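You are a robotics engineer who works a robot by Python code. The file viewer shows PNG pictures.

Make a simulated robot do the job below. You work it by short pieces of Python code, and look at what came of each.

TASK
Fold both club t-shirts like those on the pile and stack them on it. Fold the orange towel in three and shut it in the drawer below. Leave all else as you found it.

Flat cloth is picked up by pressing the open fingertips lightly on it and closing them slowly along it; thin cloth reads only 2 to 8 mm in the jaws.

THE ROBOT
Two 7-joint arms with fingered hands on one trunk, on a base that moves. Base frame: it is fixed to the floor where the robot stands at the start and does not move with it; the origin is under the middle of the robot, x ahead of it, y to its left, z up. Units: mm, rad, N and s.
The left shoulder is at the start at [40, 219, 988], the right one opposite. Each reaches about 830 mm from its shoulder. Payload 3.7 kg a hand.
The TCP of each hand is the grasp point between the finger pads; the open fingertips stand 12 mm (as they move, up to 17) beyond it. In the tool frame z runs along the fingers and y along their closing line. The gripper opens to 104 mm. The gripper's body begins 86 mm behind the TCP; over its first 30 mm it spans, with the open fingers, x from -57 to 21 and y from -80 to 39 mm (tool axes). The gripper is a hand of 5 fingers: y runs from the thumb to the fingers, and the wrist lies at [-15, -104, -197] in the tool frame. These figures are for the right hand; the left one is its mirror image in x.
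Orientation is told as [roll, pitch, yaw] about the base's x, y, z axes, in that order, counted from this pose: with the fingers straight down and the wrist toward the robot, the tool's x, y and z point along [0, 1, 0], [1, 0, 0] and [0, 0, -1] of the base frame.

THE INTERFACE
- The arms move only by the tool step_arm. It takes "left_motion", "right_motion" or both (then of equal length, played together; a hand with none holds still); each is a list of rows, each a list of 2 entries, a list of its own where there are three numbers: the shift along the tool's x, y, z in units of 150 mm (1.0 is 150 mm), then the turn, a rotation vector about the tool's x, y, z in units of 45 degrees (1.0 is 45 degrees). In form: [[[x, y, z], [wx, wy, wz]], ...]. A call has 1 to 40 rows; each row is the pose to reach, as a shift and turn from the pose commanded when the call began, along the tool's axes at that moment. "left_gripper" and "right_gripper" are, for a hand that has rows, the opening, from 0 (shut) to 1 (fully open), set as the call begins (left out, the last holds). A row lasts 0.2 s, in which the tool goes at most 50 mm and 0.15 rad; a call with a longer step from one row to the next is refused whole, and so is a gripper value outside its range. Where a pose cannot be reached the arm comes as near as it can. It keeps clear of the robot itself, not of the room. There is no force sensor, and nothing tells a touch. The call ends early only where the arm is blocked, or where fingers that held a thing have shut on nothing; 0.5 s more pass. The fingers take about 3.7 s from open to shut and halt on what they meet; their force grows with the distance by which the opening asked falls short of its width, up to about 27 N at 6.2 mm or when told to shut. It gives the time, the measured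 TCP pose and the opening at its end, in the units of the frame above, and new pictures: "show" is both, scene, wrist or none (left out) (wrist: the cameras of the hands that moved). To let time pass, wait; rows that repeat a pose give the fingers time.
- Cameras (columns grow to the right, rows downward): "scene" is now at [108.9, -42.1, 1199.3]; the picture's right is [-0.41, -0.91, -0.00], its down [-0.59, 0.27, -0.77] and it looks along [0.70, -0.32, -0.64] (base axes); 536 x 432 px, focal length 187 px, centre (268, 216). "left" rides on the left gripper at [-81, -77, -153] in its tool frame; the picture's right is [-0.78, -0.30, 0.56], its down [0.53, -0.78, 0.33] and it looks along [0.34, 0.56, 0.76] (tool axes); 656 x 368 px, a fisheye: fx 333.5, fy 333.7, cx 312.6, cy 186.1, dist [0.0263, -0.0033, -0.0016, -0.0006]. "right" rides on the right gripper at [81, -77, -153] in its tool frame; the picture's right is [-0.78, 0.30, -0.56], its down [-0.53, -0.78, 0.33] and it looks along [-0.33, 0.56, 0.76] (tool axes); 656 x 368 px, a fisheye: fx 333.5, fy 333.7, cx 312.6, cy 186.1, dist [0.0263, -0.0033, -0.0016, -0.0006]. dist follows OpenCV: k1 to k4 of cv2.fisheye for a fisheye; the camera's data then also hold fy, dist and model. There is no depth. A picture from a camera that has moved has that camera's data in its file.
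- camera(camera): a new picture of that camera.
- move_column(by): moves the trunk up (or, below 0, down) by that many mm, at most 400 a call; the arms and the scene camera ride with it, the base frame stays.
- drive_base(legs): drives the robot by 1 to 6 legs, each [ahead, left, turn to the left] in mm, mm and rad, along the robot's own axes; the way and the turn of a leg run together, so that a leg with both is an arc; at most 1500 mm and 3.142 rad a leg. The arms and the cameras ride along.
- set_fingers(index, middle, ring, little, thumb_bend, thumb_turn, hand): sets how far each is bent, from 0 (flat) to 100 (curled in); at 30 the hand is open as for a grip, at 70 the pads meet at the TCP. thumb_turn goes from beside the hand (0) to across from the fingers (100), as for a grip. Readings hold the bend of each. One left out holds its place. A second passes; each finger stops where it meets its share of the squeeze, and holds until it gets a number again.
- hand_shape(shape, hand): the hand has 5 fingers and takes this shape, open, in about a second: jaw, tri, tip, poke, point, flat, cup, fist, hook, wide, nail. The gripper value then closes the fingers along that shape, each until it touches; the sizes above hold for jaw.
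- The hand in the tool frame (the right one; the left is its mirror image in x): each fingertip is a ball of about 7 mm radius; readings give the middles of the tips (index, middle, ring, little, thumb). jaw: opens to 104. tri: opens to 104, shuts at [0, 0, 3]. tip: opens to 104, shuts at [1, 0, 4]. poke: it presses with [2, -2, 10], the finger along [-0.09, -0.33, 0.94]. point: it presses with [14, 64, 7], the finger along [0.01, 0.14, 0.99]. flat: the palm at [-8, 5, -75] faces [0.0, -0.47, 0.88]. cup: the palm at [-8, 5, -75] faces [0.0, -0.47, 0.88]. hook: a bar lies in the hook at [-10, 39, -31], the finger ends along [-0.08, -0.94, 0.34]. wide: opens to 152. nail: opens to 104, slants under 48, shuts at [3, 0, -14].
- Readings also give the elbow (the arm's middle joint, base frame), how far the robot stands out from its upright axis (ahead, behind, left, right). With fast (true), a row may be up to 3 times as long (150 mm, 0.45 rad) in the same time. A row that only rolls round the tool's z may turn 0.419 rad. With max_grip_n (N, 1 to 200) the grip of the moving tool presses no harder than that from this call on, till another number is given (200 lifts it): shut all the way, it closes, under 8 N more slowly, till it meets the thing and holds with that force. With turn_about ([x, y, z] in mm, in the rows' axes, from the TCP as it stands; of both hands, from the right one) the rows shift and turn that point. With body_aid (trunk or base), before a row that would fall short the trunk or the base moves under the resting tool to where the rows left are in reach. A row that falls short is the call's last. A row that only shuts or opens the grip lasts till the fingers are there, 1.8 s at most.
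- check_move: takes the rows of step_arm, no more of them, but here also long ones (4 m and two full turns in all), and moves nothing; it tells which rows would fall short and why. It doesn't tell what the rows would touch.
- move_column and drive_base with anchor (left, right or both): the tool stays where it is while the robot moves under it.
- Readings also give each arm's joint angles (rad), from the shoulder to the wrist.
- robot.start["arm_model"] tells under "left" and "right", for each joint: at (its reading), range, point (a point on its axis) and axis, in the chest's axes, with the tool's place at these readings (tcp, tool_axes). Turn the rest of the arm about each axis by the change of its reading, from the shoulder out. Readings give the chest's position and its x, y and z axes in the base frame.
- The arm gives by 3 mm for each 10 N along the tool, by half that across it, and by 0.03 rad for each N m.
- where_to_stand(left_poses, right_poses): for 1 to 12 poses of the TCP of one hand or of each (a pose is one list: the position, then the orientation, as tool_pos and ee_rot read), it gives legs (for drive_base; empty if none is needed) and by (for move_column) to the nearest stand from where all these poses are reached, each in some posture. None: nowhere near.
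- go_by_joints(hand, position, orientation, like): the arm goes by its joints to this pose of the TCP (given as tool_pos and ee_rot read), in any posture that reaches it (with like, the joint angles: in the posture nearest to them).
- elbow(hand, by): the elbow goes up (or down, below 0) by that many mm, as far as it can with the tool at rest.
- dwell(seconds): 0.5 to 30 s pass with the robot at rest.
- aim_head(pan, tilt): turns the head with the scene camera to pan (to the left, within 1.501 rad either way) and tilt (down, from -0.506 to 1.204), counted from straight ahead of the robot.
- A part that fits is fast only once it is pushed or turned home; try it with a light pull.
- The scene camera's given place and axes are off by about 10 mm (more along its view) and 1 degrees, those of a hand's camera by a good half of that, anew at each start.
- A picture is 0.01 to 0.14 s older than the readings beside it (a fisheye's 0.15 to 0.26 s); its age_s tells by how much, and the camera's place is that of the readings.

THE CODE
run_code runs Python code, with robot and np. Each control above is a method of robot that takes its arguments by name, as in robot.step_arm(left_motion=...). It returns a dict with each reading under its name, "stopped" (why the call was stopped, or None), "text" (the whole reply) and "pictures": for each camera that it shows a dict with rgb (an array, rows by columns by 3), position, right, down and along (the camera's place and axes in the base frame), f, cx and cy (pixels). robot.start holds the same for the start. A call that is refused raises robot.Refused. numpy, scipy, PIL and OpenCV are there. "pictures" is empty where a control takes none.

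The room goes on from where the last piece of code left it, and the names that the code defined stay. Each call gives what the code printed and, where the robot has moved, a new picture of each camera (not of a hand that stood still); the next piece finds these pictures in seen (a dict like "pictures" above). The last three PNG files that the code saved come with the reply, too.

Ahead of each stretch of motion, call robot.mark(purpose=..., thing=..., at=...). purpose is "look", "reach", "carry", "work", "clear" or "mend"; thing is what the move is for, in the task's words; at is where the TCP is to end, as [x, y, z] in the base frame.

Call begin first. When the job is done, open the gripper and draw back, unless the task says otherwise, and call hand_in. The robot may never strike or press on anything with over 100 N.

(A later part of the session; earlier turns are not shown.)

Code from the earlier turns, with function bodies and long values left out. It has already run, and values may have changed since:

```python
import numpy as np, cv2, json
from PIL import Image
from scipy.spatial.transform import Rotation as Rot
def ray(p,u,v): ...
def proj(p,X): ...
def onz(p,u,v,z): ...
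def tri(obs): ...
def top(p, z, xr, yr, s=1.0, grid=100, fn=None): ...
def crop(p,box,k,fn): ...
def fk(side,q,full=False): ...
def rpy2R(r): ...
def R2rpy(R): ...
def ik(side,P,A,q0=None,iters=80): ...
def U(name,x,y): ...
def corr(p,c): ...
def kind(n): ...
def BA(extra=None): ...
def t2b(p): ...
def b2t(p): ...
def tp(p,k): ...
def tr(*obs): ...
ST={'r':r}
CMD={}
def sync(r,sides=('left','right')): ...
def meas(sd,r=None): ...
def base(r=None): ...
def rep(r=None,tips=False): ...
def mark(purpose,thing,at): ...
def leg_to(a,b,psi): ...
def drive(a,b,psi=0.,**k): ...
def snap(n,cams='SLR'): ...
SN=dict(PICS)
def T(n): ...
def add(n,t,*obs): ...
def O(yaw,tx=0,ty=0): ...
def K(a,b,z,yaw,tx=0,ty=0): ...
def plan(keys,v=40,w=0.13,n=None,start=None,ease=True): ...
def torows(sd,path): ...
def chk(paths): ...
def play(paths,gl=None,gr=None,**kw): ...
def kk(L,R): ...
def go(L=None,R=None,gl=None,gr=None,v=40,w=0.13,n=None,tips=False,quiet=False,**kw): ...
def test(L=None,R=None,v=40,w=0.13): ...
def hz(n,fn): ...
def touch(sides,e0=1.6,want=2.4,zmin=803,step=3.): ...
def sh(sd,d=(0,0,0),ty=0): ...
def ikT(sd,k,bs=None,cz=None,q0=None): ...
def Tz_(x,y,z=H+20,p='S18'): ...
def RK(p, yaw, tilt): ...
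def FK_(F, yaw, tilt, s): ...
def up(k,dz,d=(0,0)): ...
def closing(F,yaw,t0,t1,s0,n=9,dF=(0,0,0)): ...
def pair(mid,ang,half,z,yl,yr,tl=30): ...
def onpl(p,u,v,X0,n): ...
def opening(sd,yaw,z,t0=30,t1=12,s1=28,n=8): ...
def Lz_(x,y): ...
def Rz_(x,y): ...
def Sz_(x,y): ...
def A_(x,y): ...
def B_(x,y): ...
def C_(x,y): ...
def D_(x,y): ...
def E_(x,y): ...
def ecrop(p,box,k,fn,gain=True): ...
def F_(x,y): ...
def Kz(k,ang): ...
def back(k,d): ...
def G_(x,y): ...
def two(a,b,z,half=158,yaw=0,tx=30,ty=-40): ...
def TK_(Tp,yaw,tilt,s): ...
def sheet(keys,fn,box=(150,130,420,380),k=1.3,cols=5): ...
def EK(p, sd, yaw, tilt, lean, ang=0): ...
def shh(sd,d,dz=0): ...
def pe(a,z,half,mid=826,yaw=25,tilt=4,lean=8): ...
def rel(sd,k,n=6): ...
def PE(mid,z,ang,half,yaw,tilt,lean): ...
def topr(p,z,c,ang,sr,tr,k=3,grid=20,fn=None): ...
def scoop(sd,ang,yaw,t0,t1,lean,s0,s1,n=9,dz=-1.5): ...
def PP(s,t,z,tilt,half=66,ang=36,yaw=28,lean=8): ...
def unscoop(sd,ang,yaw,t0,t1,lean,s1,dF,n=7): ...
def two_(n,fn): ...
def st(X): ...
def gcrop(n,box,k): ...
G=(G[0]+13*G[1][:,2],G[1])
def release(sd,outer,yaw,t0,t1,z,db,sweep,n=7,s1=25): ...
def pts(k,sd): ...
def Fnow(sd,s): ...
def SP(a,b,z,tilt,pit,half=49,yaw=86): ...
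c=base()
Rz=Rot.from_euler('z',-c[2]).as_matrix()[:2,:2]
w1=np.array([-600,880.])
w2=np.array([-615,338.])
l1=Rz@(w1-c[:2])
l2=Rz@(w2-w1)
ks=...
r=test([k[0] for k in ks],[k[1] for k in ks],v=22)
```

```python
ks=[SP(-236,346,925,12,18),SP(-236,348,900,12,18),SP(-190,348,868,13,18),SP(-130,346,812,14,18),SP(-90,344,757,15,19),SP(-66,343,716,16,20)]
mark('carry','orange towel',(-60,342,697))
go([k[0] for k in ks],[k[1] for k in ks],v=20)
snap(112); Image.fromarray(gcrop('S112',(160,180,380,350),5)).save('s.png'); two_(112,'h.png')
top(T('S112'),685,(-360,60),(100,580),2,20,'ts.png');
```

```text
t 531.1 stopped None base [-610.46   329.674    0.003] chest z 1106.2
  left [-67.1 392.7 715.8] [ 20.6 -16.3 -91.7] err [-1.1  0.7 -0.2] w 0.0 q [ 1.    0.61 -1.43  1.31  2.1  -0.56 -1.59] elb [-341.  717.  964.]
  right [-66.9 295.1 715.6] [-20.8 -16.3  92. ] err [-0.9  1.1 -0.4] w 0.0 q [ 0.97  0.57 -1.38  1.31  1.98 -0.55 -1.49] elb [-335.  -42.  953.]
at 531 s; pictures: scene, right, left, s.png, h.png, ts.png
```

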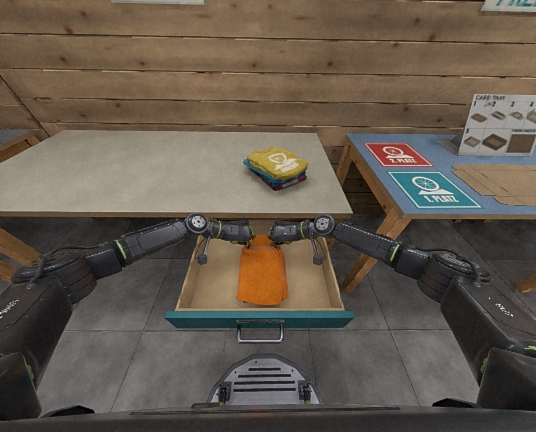

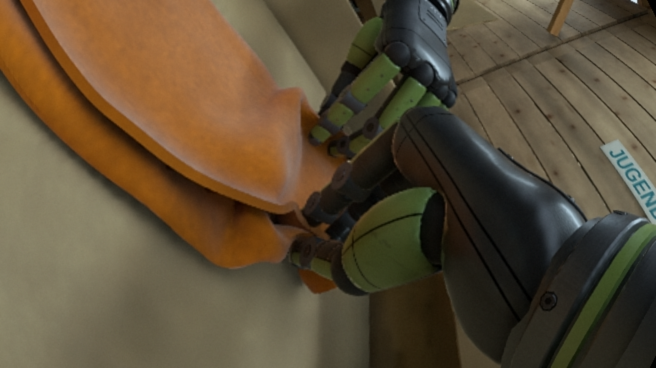

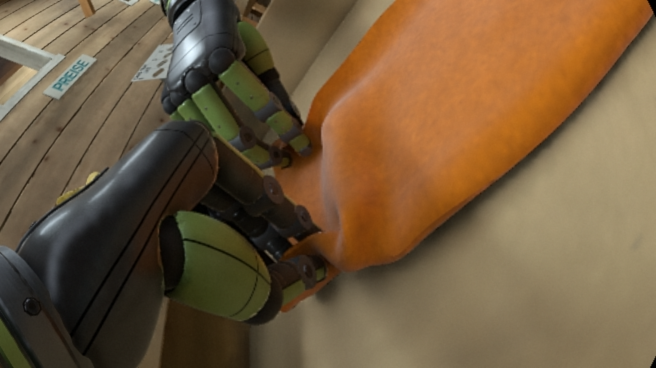

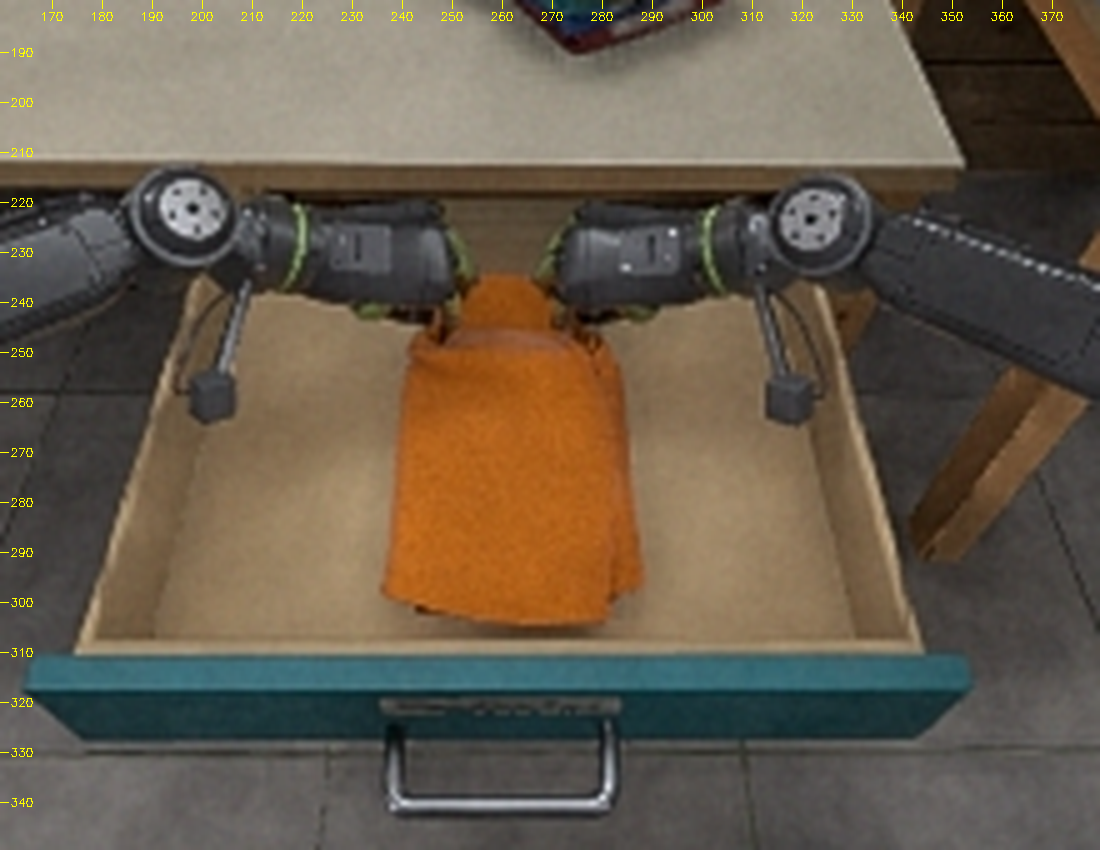

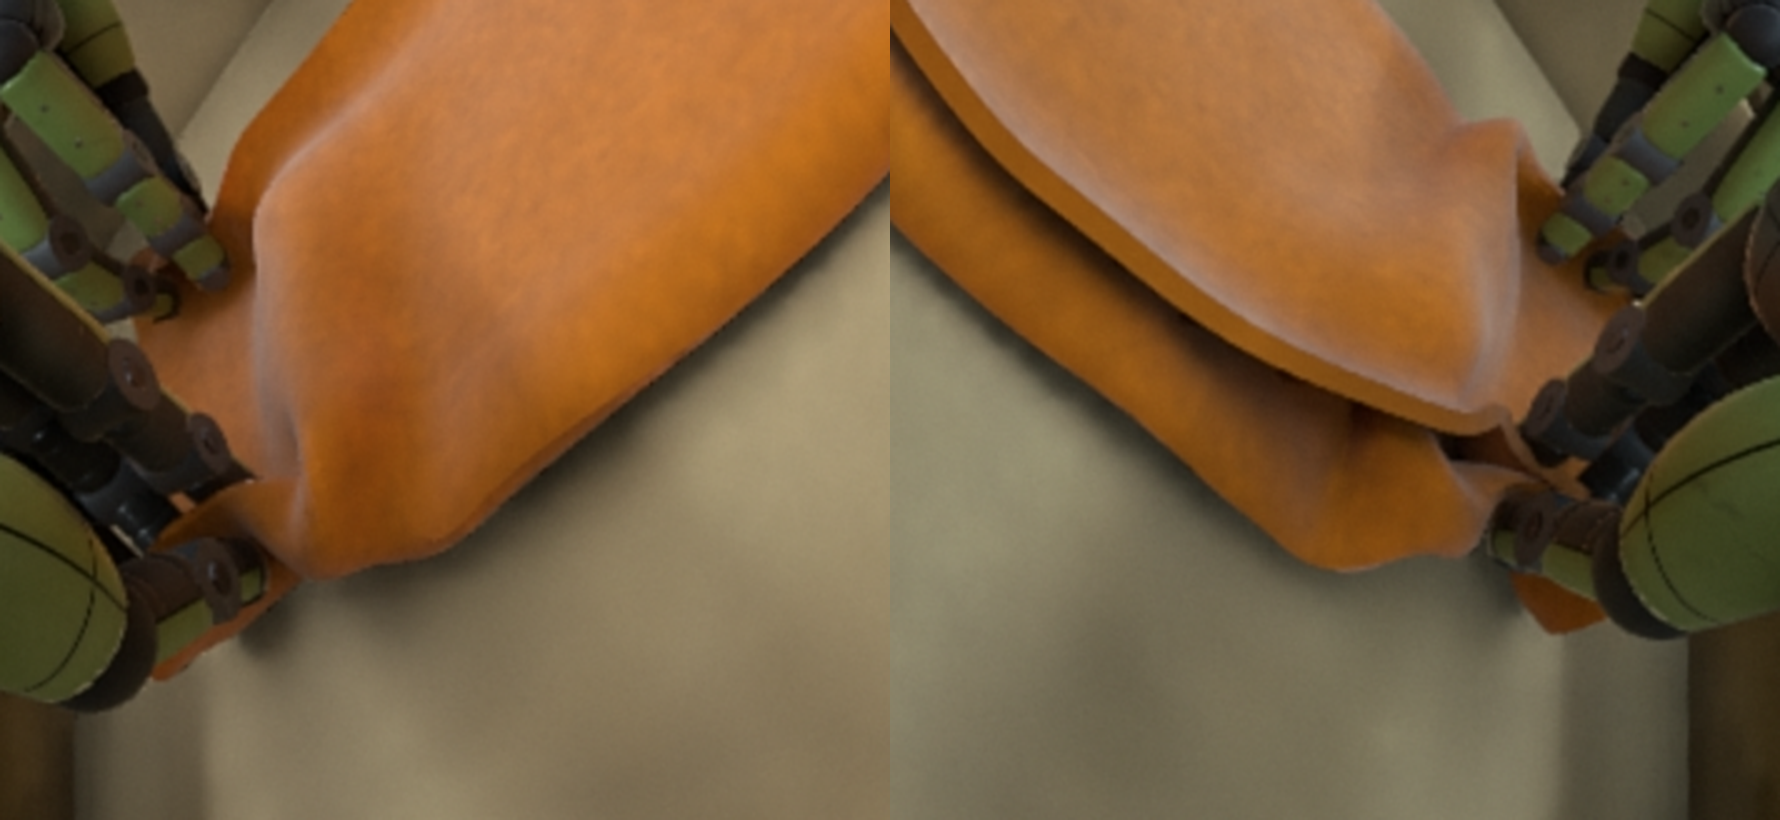

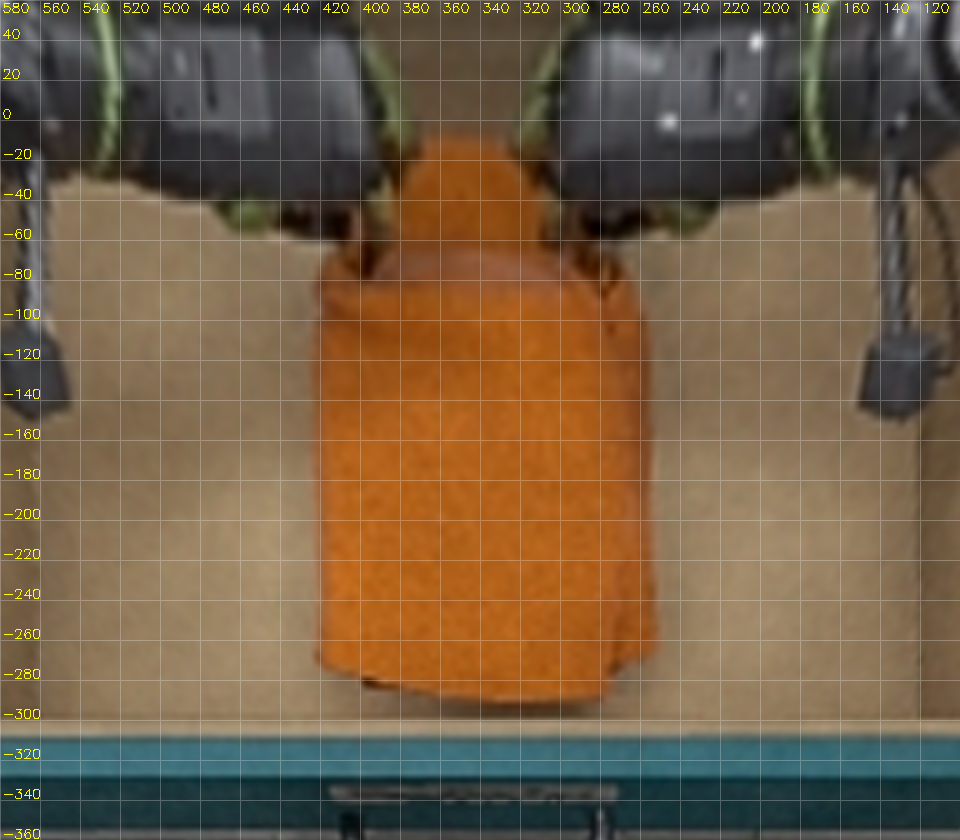

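```python
ks=[SP(-52,343,710,16,25),SP(-42,342,704,16,28)]
r=test([k[0] for k in ks],[k[1] for k in ks],v=12); assert 'every row' in r['text']
go([k[0] for k in ks],[k[1] for k in ks],v=10,w=0.06)
snap(113); two_(113,'h.png')
top(T('S113'),685,(-360,60),(100,580),2,20,'ts.png');
```

```text
every row is in reach
left fingertips at the last pose, as now bent (base frame): [[680.0, -239.0, 698.0], [697.0, -241.0, 705.0], [709.0, -239.0, 716.0], [717.0, -238.0, 734.0], [688.0, -223.0, 697.0]]
right fingertips at the last pose, as now bent (base frame): [[660.0, -326.0, 697.0], [678.0, -333.0, 706.0], [686.0, -341.0, 716.0], [692.0, -345.0, 733.0], [662.0, -346.0, 696.0]]
t 532.4 stopped None base [-610.558  329.652    0.003] chest z 1106.3
  left [-43.4 391.8 707. ] [ 29.1 -15.9 -94.1] err [-1.4  0.8  3. ] w 0.0 q [ 0.93  0.56 -1.34  1.23  2.1  -0.52 -1.78] elb [-346.  704.  944.]
  right [-42.6 295.1 707.6] [-29.2 -16.3  94.3] err [-0.6  2.1  3.6] w 0.0 q [ 0.9   0.52 -1.28  1.24  1.98 -0.52 -1.7 ] elb [-341.  -30.  934.]
at 532 s; pictures: scene, right, left, h.png, ts.png
```

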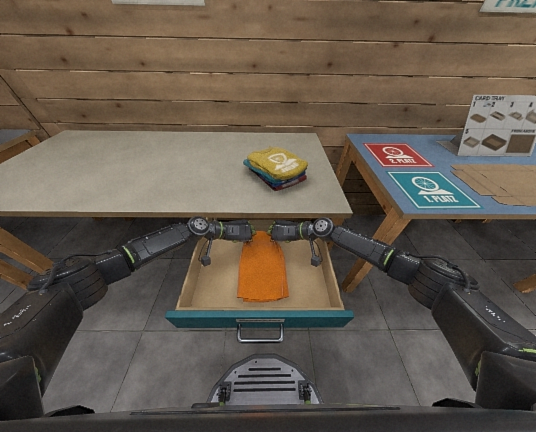

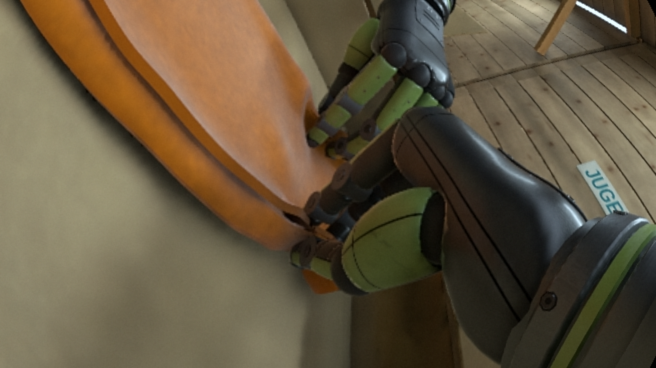

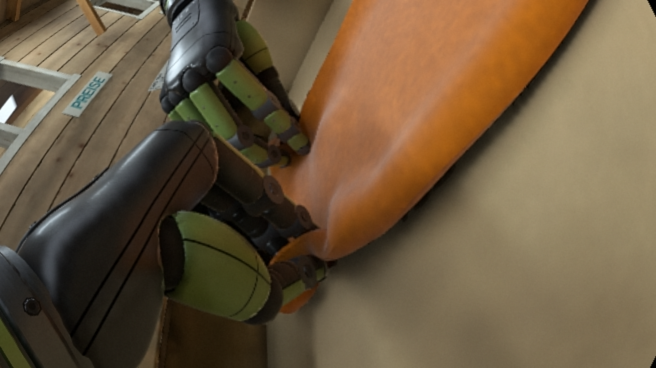

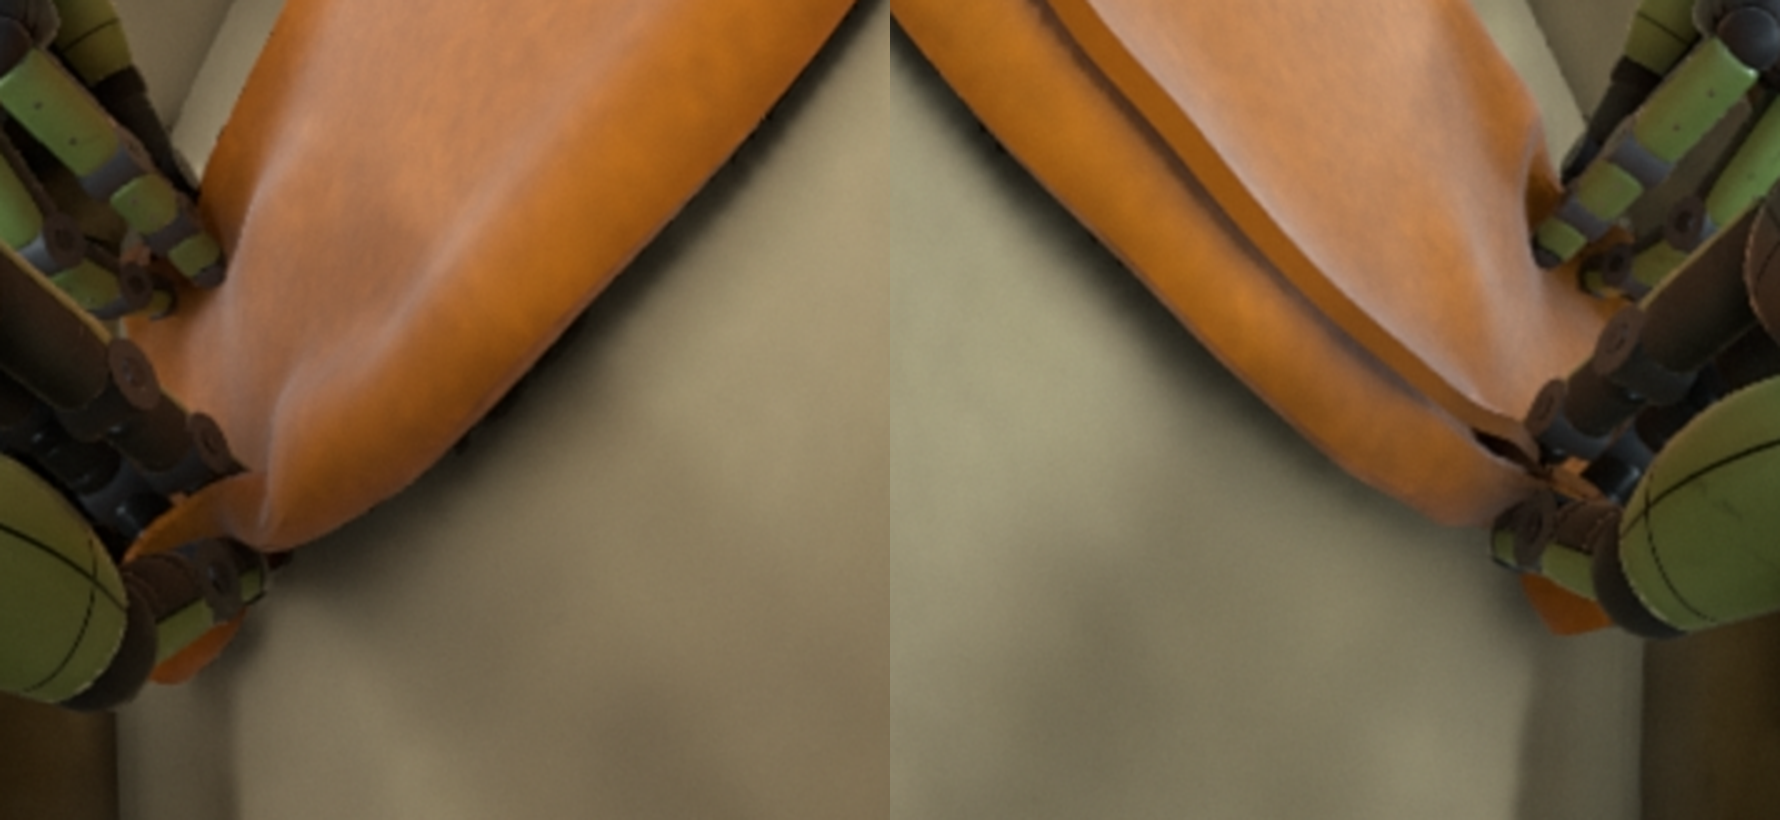

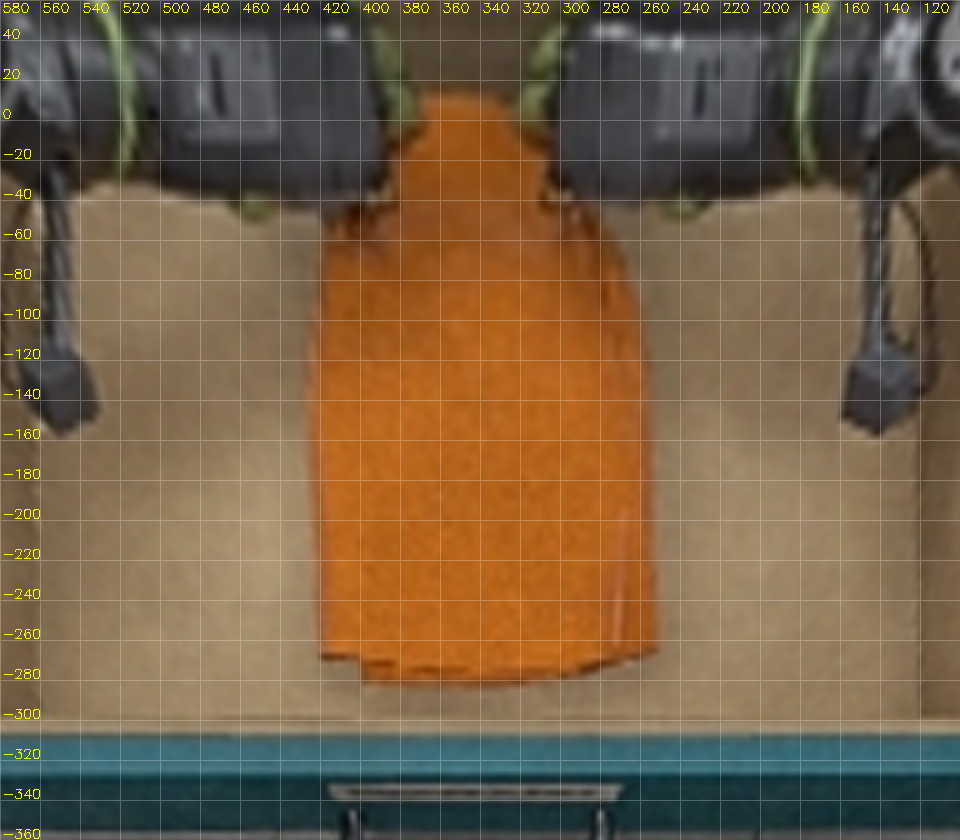

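```python
def unside(sd,pit,t0,t1,s1,dz,n=8):
    s=-1 if sd=='left' else 1
    P,A=CMD[sd]; F0=P+6*A[:,1]+4*A[:,2]; out=[]
    for i in range(1,n+1):
        u=i/n; A2=Rot.from_euler('y',-pit,degrees=True).as_matrix()@RK([0,0,0],s*86,t0+(t1-t0)*min(1,u*1.3))[1]
        out.append((F0+[0,0,dz*min(1,u*2)]-(6+(s1-6)*u)*A2[:,1]-4*A2[:,2],A2))
    return out
Lr=unside('left',28,16,5,31,8); Rr=unside('right',28,16,5,31,8)
Lo=[up(Lr[-1],8,(-3,14)),up(Lr[-1],45,(-22,26)),RK([-150,470,840],-70,8),RK([-190,520,885],-55,5)]
Ro=[up(Rr[-1],8,(-3,-14)),up(Rr[-1],45,(-22,-26)),RK([-160,205,835],55,20),RK([-235,130,865],25,38)]
r=chk({'left':Lr+Lo,'right':Rr+Ro}); print(r['text'][:200]); assert 'every row' in r['text']
mark('clear','orange towel',Ro[-1][0])
play({'left':Lr,'right':Rr},gl=0.46,gr=0.46)
go(Lo,Ro,v=30)
snap(114); Image.fromarray(gcrop('S114',(160,180,380,350),5)).save('s.png')
top(T('S114'),695,(-360,80),(100,580),2,20,'ts.png');
```

```text
every row is in reach
left fingertips at the last pose, as now bent (base frame): [[563.0, -83.0, 881.0], [581.0, -75.0, 880.0], [593.0, -67.0, 885.0], [608.0, -62.0, 897.0], [561.0, -66.0, 881.0]]
ri
t 539.1 stopped None base [-610.46   329.674    0.003] chest z 1105.3
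  left [-190.5  521.8  884.3] [  0.4  -4.8 -54.8] err [-0.5  1.8 -0.7] w 48.1 q [ 1.78  1.21 -1.93  2.12  1.61 -0.66 -0.1 ] elb [-445.  840. 1125.]
  right [-234.3  130.2  863.5] [ -0.2 -38.   25.2] err [ 0.7  0.2 -1.5] w 48.4 q [ 0.07  1.49 -0.83  2.5  -0.71 -0.64  1.8 ] elb [-548. -205. 1067.]
at 539 s; pictures: scene, right, left, s.png, ts.png
```

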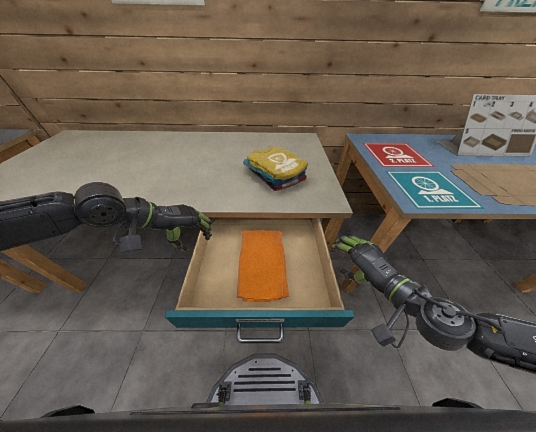

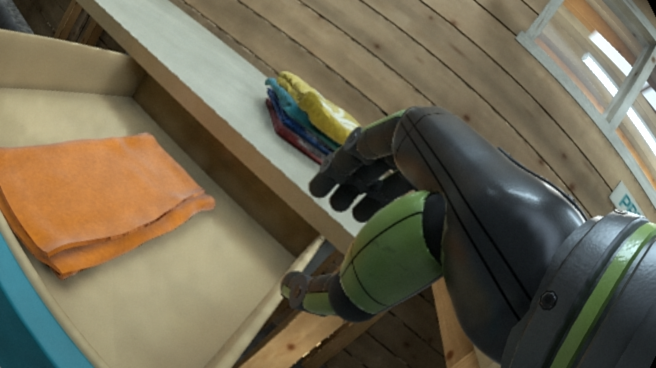

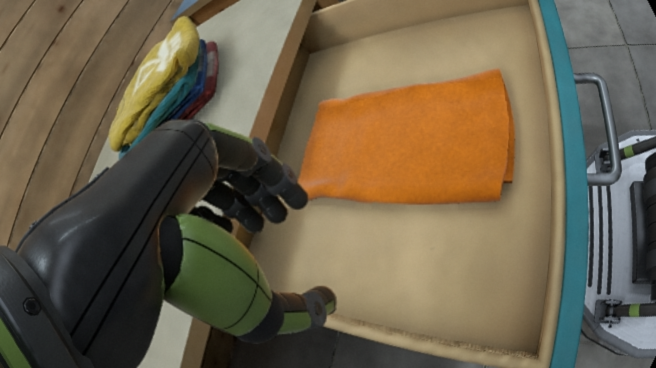

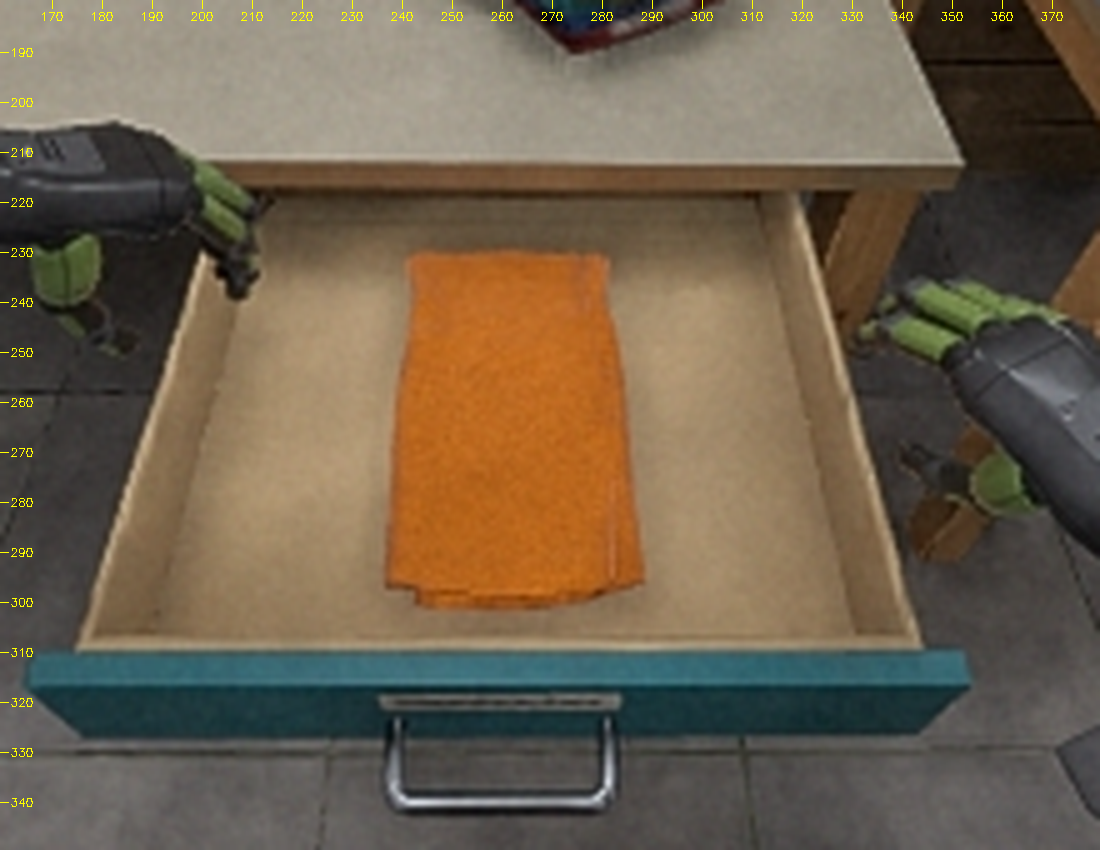

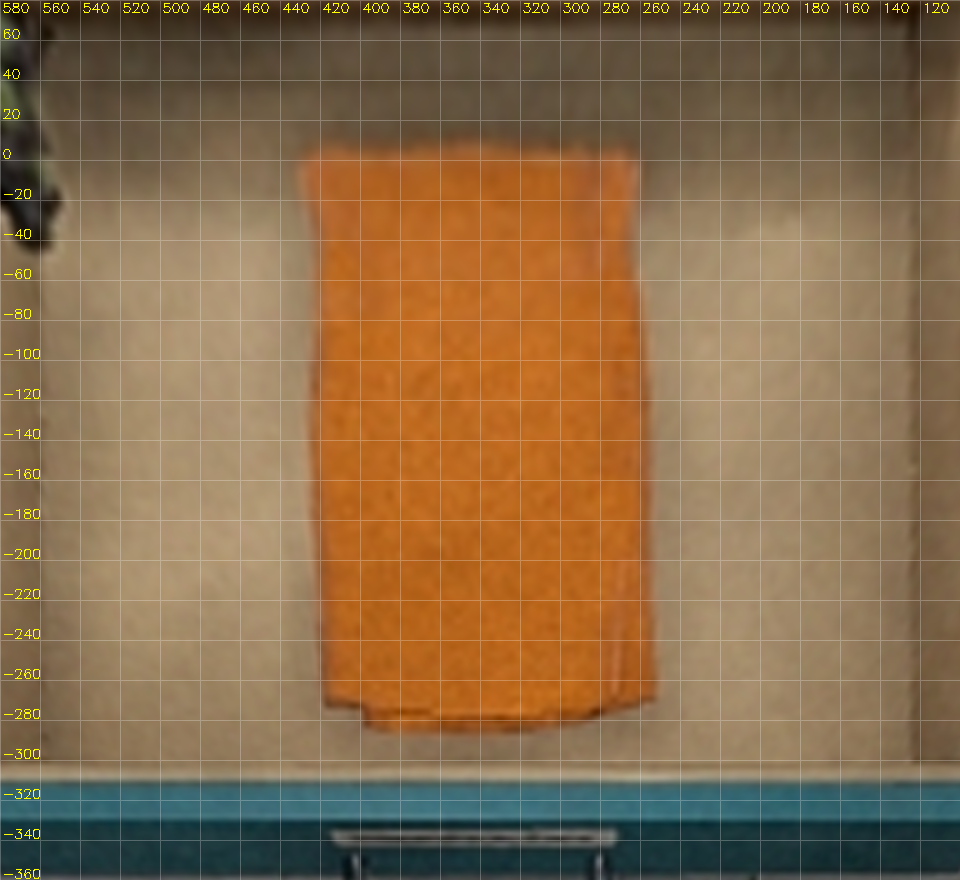

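```python
r=robot.camera(camera='scene'); print(r['text'][:400])
rep()
print(CMD['right'][0],CMD['left'][0])
print('bar',tri([(T('S114'),237.8,340),(T('L114'),618,183)]),tri([(T('S114'),282,340),(T('L114'),604,76)]))
for bs in ([-680,560,0.],[-650,560,0.]):
    q=np.array(ST['r']['right_joint angles']); print(bs)
    d=np.array(bs[:2])-base()[:2]
    for k in [RK([-234+d[0],130+d[1],864],25,38),RK([-370,350,835],10,52),RK([-432,346,770],0,59),RK([-415,346,720],0,60),RK([-377,346,698],0,60),RK([-200,346,698],0,60),RK([-20,346,698],0,60)]:
        x=ikT('right',k,np.array(bs),1105,q); q=x[0]; print('  ',k[0].round(),x[0],x[1])
```

```text
taken
t 539.1 stopped None base [-610.46   329.674    0.003] chest z 1105.3
  left [-190.5  521.8  884.3] [  0.4  -4.8 -54.8] err [-0.5  1.8 -0.7] w 48.1 q [ 1.78  1.21 -1.93  2.12  1.61 -0.66 -0.1 ] elb [-445.  840. 1125.]
  right [-234.3  130.2  863.5] [ -0.2 -38.   25.2] err [ 0.7  0.2 -1.5] w 48.4 q [ 0.07  1.49 -0.83  2.5  -0.71 -0.64  1.8 ] elb [-548. -205. 1067.]
[-235.  130.  865.] [-190.  520.  885.]
bar (array([-388.1,  402.7,  688.2]), [0.7, 0.7]) (array([-390.4,  280.5,  696.9]), [0.9, 0.9])
[-680, 560, 0.0]
   [-304.  360.  864.] [ 0.08  1.48 -0.82  2.48 -0.7  -0.61  1.8 ] 1.8
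   [-370.  350.  835.] [-0.26  1.28 -1.02  2.46 -1.44 -1.16  1.98] 0.0
   [-432.  346.  770.] [-0.41  1.   -1.13  2.16 -1.8  -1.43  2.07] 0.0
   [-415.  346.  720.] [-0.34  0.9  -1.13  1.94 -1.81 -1.4   2.18] 0.0
   [-377.  346.  698.] [-0.25  0.84 -1.1   1.84 -1.76 -1.33  2.23] 0.0
   [-200.  346.  698.] [ 0.11  0.7  -0.99  1.59 -1.56 -1.    2.25] 0.1
   [-20. 346. 698.] [ 0.56  0.41 -1.03  0.92 -1.65 -0.77  2.54] 0.0
[-650, 560, 0.0]
   [-274.  360.  864.] [ 0.08  1.48 -0.82  2.48 -0.7  -0.61  1.8 ] 1.8
   [-370.  350.  835.] [-0.33  1.3  -1.08  2.48 -1.55 -1.23  2.  ] 0.1
   [-432.  346.  770.] [-0.46  1.01 -1.18  2.15 -1.87 -1.5   2.07] 0.0
   [-415.  346.  720.] [-0.39  0.91 -1.17  1.94 -1.86 -1.47  2.19] 0.1
   [-377.  346.  698.] [-0.3   0.86 -1.14  1.85 -1.81 -1.4   2.23] 0.0
   [-200.  346.  698.] [ 0.05  0.73 -1.01  1.66 -1.58 -1.06  2.23] 0.0
   [-20. 346. 698.] [ 0.48  0.47 -1.01  1.09 -1.6  -0.79  2.44] 0.4
at 539 s; pictures: none, as the robot has not moved
```

```python
mark('reach','drawer',(-424,346,722))
drive(-675,560,0.)
G3=(np.array([-377.5,346,696.]),G[1])
R=[RK([-372,352,838],10,52),RK([-436,346,775],0,59),back(G3,52)]
r=test(None,R+[G3,up(G3,0,(360,0))])
if 'every row' in r['text']:
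    go(None,R,gr=0.3,v=32)
    snap(115)
    p=T('R115'); im=p['rgb'].copy()
    for b in np.linspace(283,403,7):
        u,v=proj(p,np.array([[-388,b,703.]]))[0]; cv2.circle(im,(int(round(u)),int(round(v))),1,(255,0,0),-1)
    Image.fromarray(im).resize((1312,736),Image.LANCZOS).save('r.png')
    Image.fromarray(gcrop('S115',(240,200,420,360),6)).save('s.png')
```

```text
t 541.4 stopped None base [-669.027  561.671   -0.002] chest z 1105.4
  left [-252.6  751.2  884.3] [  0.3  -4.9 -55.4] err [0. 0. 0.] w 48.1 q [ 1.78  1.21 -1.93  2.12  1.61 -0.66 -0.1 ] elb [-505. 1071. 1125.]
  right [-301.2  360.   863.7] [ -0.2 -38.   24.6] err [0. 0. 0.] w 48.4 q [ 0.07  1.49 -0.83  2.51 -0.71 -0.64  1.8 ] elb [-620.   28. 1067.]
right hand would fall short: row 1, 2, 3, 4 (row 1: joint 4 at its end (1 is at the shoulder); short by 5.0 mm and 0.017 rad; another posture of the arm reaches the last pose; with body_aid the robot looks for a place from which the rows are in reach)
right fingertips at the last pose, as now bent (base frame): [[717.0, -287.0, 721.0], [713.0, -304.0, 721.0], [706.0, -319.0, 723.0], [694.0, -331.0, 732.0], [684.0, -286.0, 667.0]]
at 541 s; pictures: scene, right, left
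```

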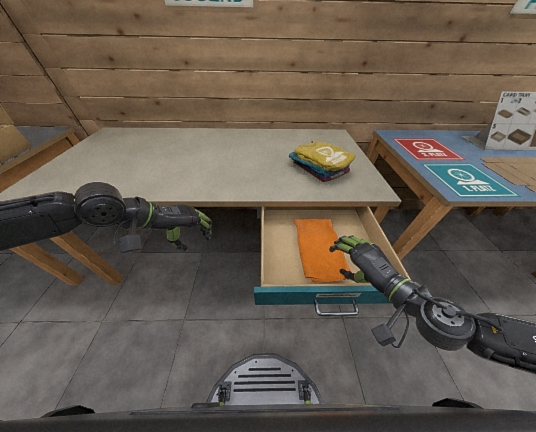

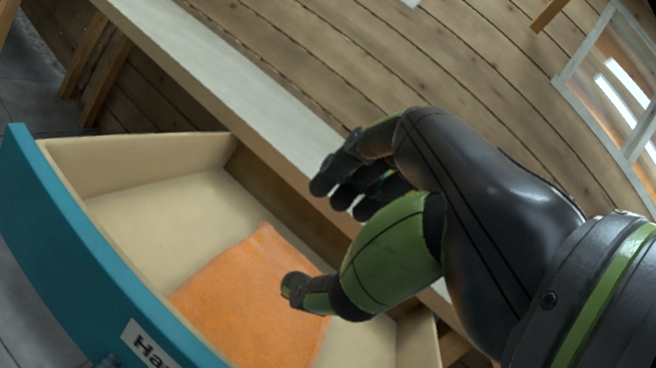

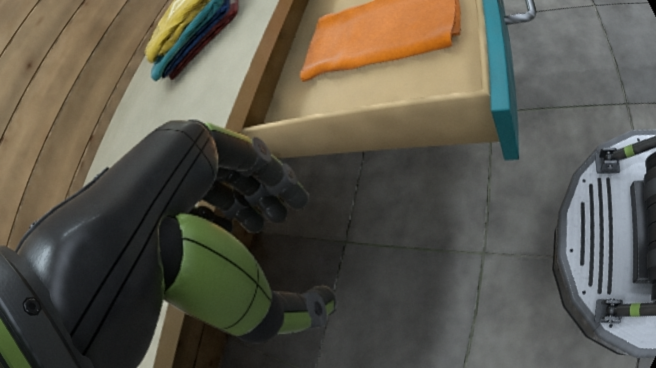

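```python
R=[RK([-312,355,850],24,52),RK([-385,350,825],14,61),RK([-438,346,772],2,61),back(G3,52)]
r=test(None,R+[G3,up(G3,0,(360,0))])
if 'every row' in r['text']:
    go(None,R,gr=0.3,v=32)
    snap(115)
    p=T('R115'); im=p['rgb'].copy()
    for b in np.linspace(283,403,7):
        u,v=proj(p,np.array([[-388,b,703.]]))[0]; cv2.circle(im,(int(round(u)),int(round(v))),1,(255,0,0),-1)
    Image.fromarray(im).resize((1312,736),Image.LANCZOS).save('r.png')
    Image.fromarray(gcrop('S115',(240,200,420,360),6)).save('s.png')
```

```text
every row is in reach
right fingertips at the last pose, as now bent (base frame): [[717.0, -287.0, 721.0], [713.0, -304.0, 721.0], [706.0, -319.0, 723.0], [694.0, -331.0, 732.0], [684.0, -286.0, 667.0]]
t 544.4 stopped None base [-669.027  561.671   -0.004] chest z 1105.2
  left [-252.8  750.9  884.6] [  0.4  -4.9 -55.3] err [-0.2 -0.3  0.3] w 48.1 q [ 1.78  1.21 -1.93  2.12  1.61 -0.66 -0.1 ] elb [-505. 1071. 1125.]
  right [-422.9  346.   721.7] [  0.4 -60.3  -0.4] err [-0.3  0.  -0.3] w 32.0 q [-0.4   0.9  -1.09  1.95 -1.86 -1.41  2.2 ] elb [-710.  107.  907.]
at 544 s; pictures: scene, right, r.png, s.png
```

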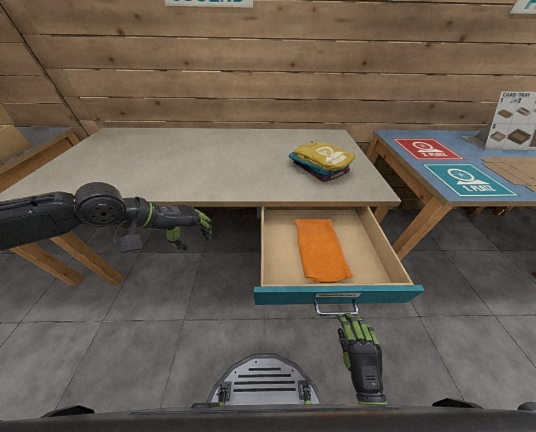

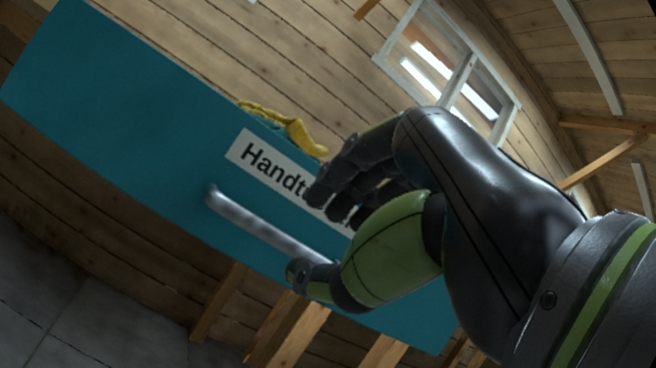

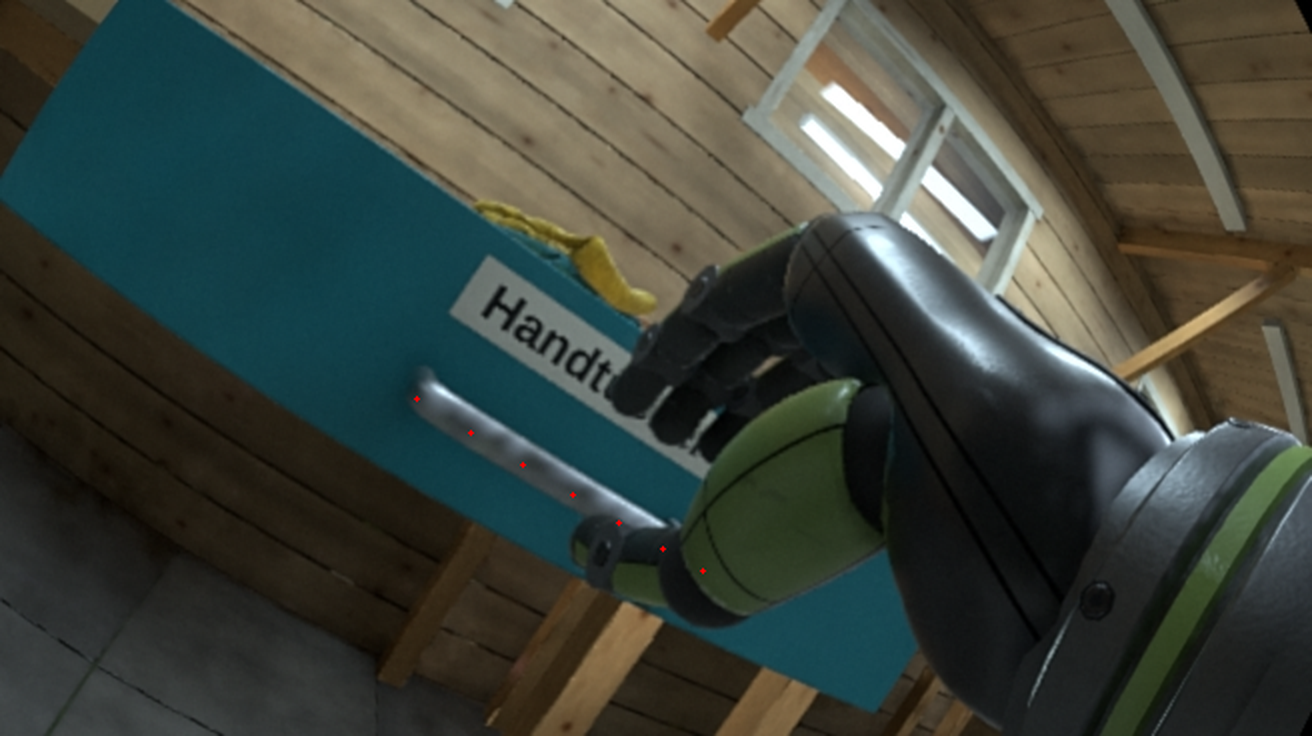

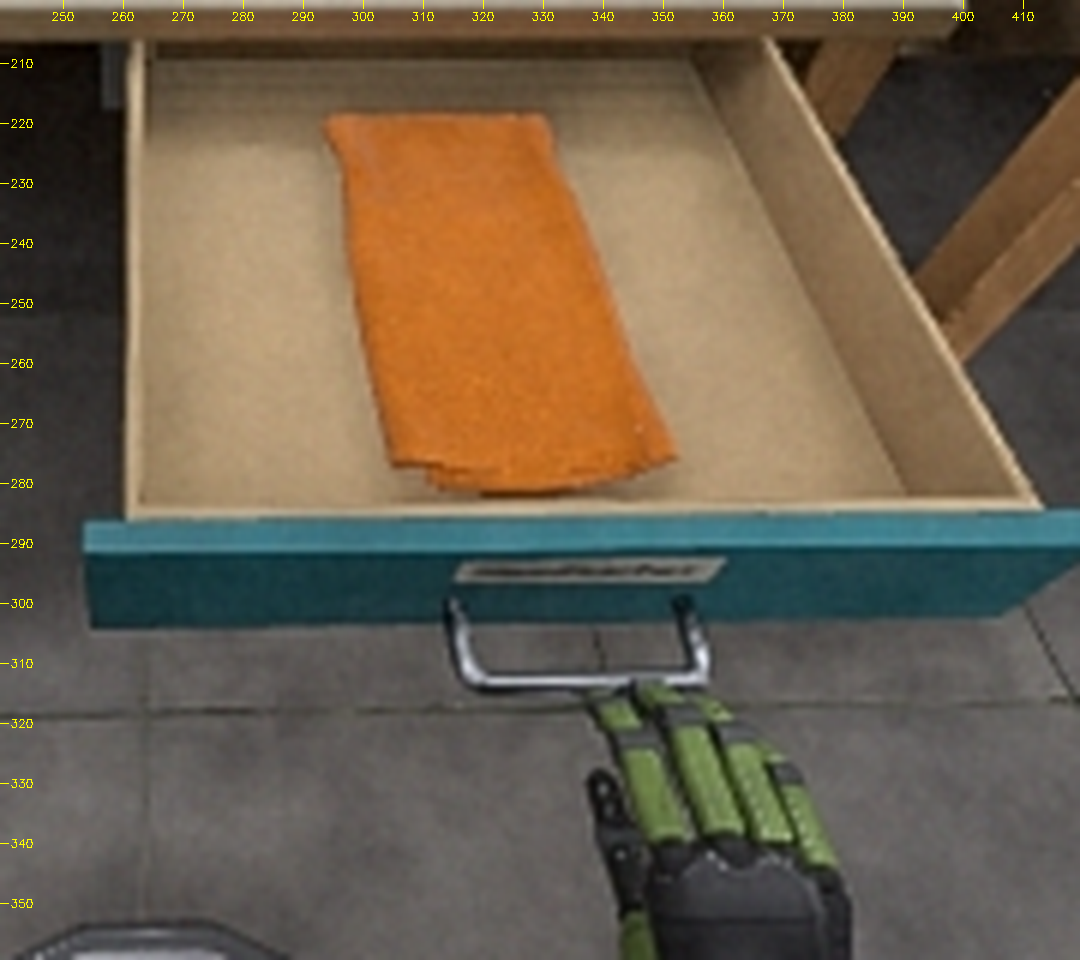

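```python
G3=(np.array([-376.,346,697.5]),G[1])
mark('reach','drawer',G3[0])
go(None,[G3],v=18,quiet=True)
go(None,[G3],gr=0,n=1,quiet=True)
mark('work','drawer',(-19,346,699))
go(None,[(np.array([-60.,346,699]),G[1])],v=20,tips=True)
snap(116); Image.fromarray(gcrop('S116',(240,160,420,280),6)).save('s.png')
Image.fromarray(np.hstack([gcrop('R116',(160,60,420,330),3),gcrop('R90',(160,60,420,330),3)])).save('r.png')
```

```text
t 551.4 stopped None base [-669.124  561.649   -0.004] chest z 1105.8
  left [-252.6  751.   884.4] [  0.4  -4.9 -55.3] err [-0.1 -0.2  0.1] w 48.1 q [ 1.78  1.21 -1.93  2.12  1.61 -0.66 -0.1 ] elb [-504. 1071. 1126.]
     tips [[-6.4, 30.8, 4.1], [11.3, 31.0, 3.8], [27.1, 32.7, -0.5], [41.3, 33.6, -11.9], [-0.6, -31.9, 3.2]] [52.0, 52.0, 51.0, 52.0, 51.0, 100.0]
  right [-65.7 345.1 696.1] [  0.1 -60.1  -0.2] err [-5.7 -0.9 -2.9] w 0.0 q [ 0.4   0.5  -0.97  1.17 -1.62 -0.8   2.41] elb [-512.  205.  848.]
     tips [[5.8, 0.0, 2.9], [-12.1, -1.6, 1.5], [-27.2, -5.0, -2.5], [-42.5, 6.5, -13.4], [-1.8, -2.1, 0.5]] [71.0, 72.0, 73.0, 71.0, 71.0, 100.0]
at 551 s; pictures: scene, right, s.png, r.png
```

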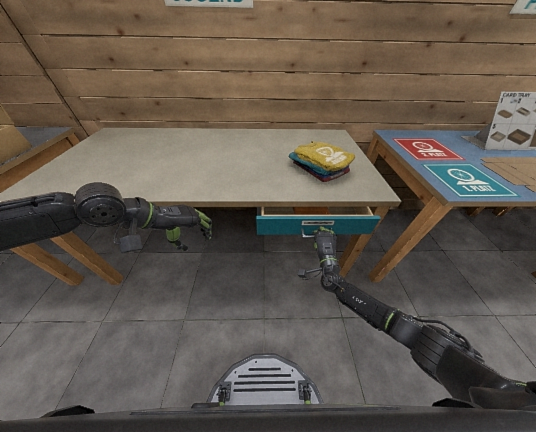

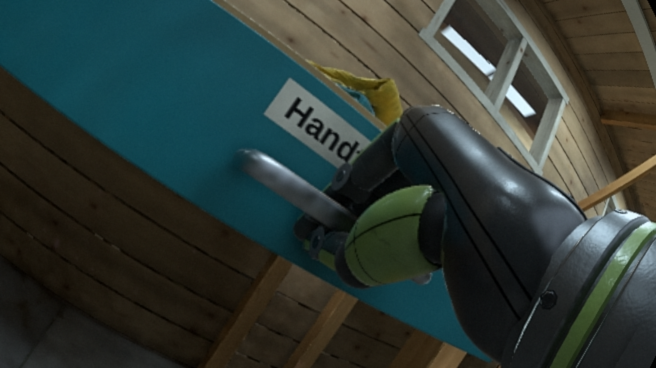

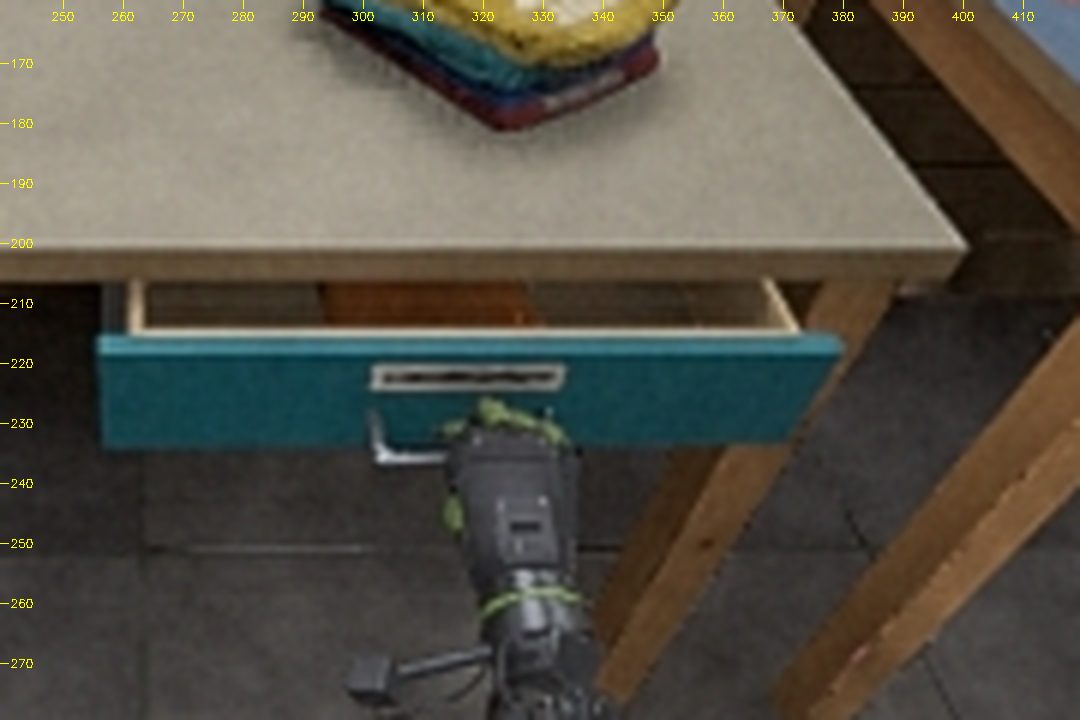

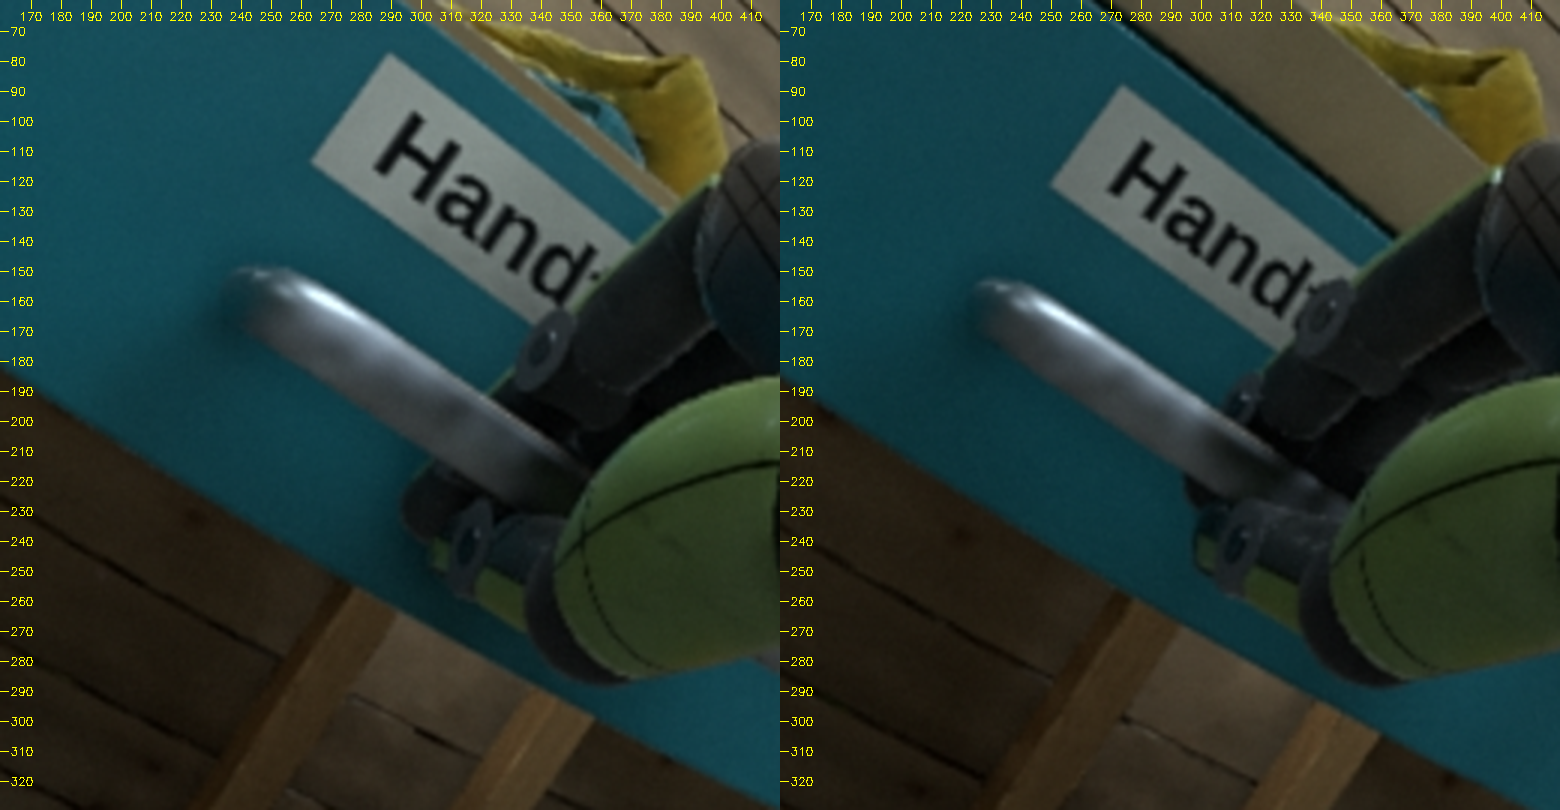

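```python
go(None,[(np.array([-6.,346,699]),G[1])],v=12,quiet=True)
print(meas('right')[0].round(1))
for a in (-1,4,8,12,16):
    r=go(None,[(np.array([float(a),346,699]),G[1])],n=1,quiet=True)
    e=meas('right')[0]-CMD['right'][0]; print(a,meas('right')[0].round(1),e.round(1))
    if e[0]<-8.3: break
snap(117); Image.fromarray(gcrop('S117',(240,160,420,280),6)).save('s.png')
Image.fromarray(SN['R117']['rgb']).resize((1312,736),Image.LANCZOS).save('r.png')
Image.fromarray(SN['L117']['rgb']).resize((1312,736),Image.LANCZOS).save('l.png')
```

```text
[-11.2 344.8 696.9]
-1 [ -5.9 344.9 696.9] [-4.9 -1.1 -2.1]
4 [ -1.1 344.7 696.8] [-5.1 -1.3 -2.2]
8 [  2.4 344.9 696.9] [-5.6 -1.1 -2.1]
12 [  3.2 345.  697.2] [-8.8 -1.  -1.8]
at 555 s; pictures: scene, right, s.png, r.png, l.png
```

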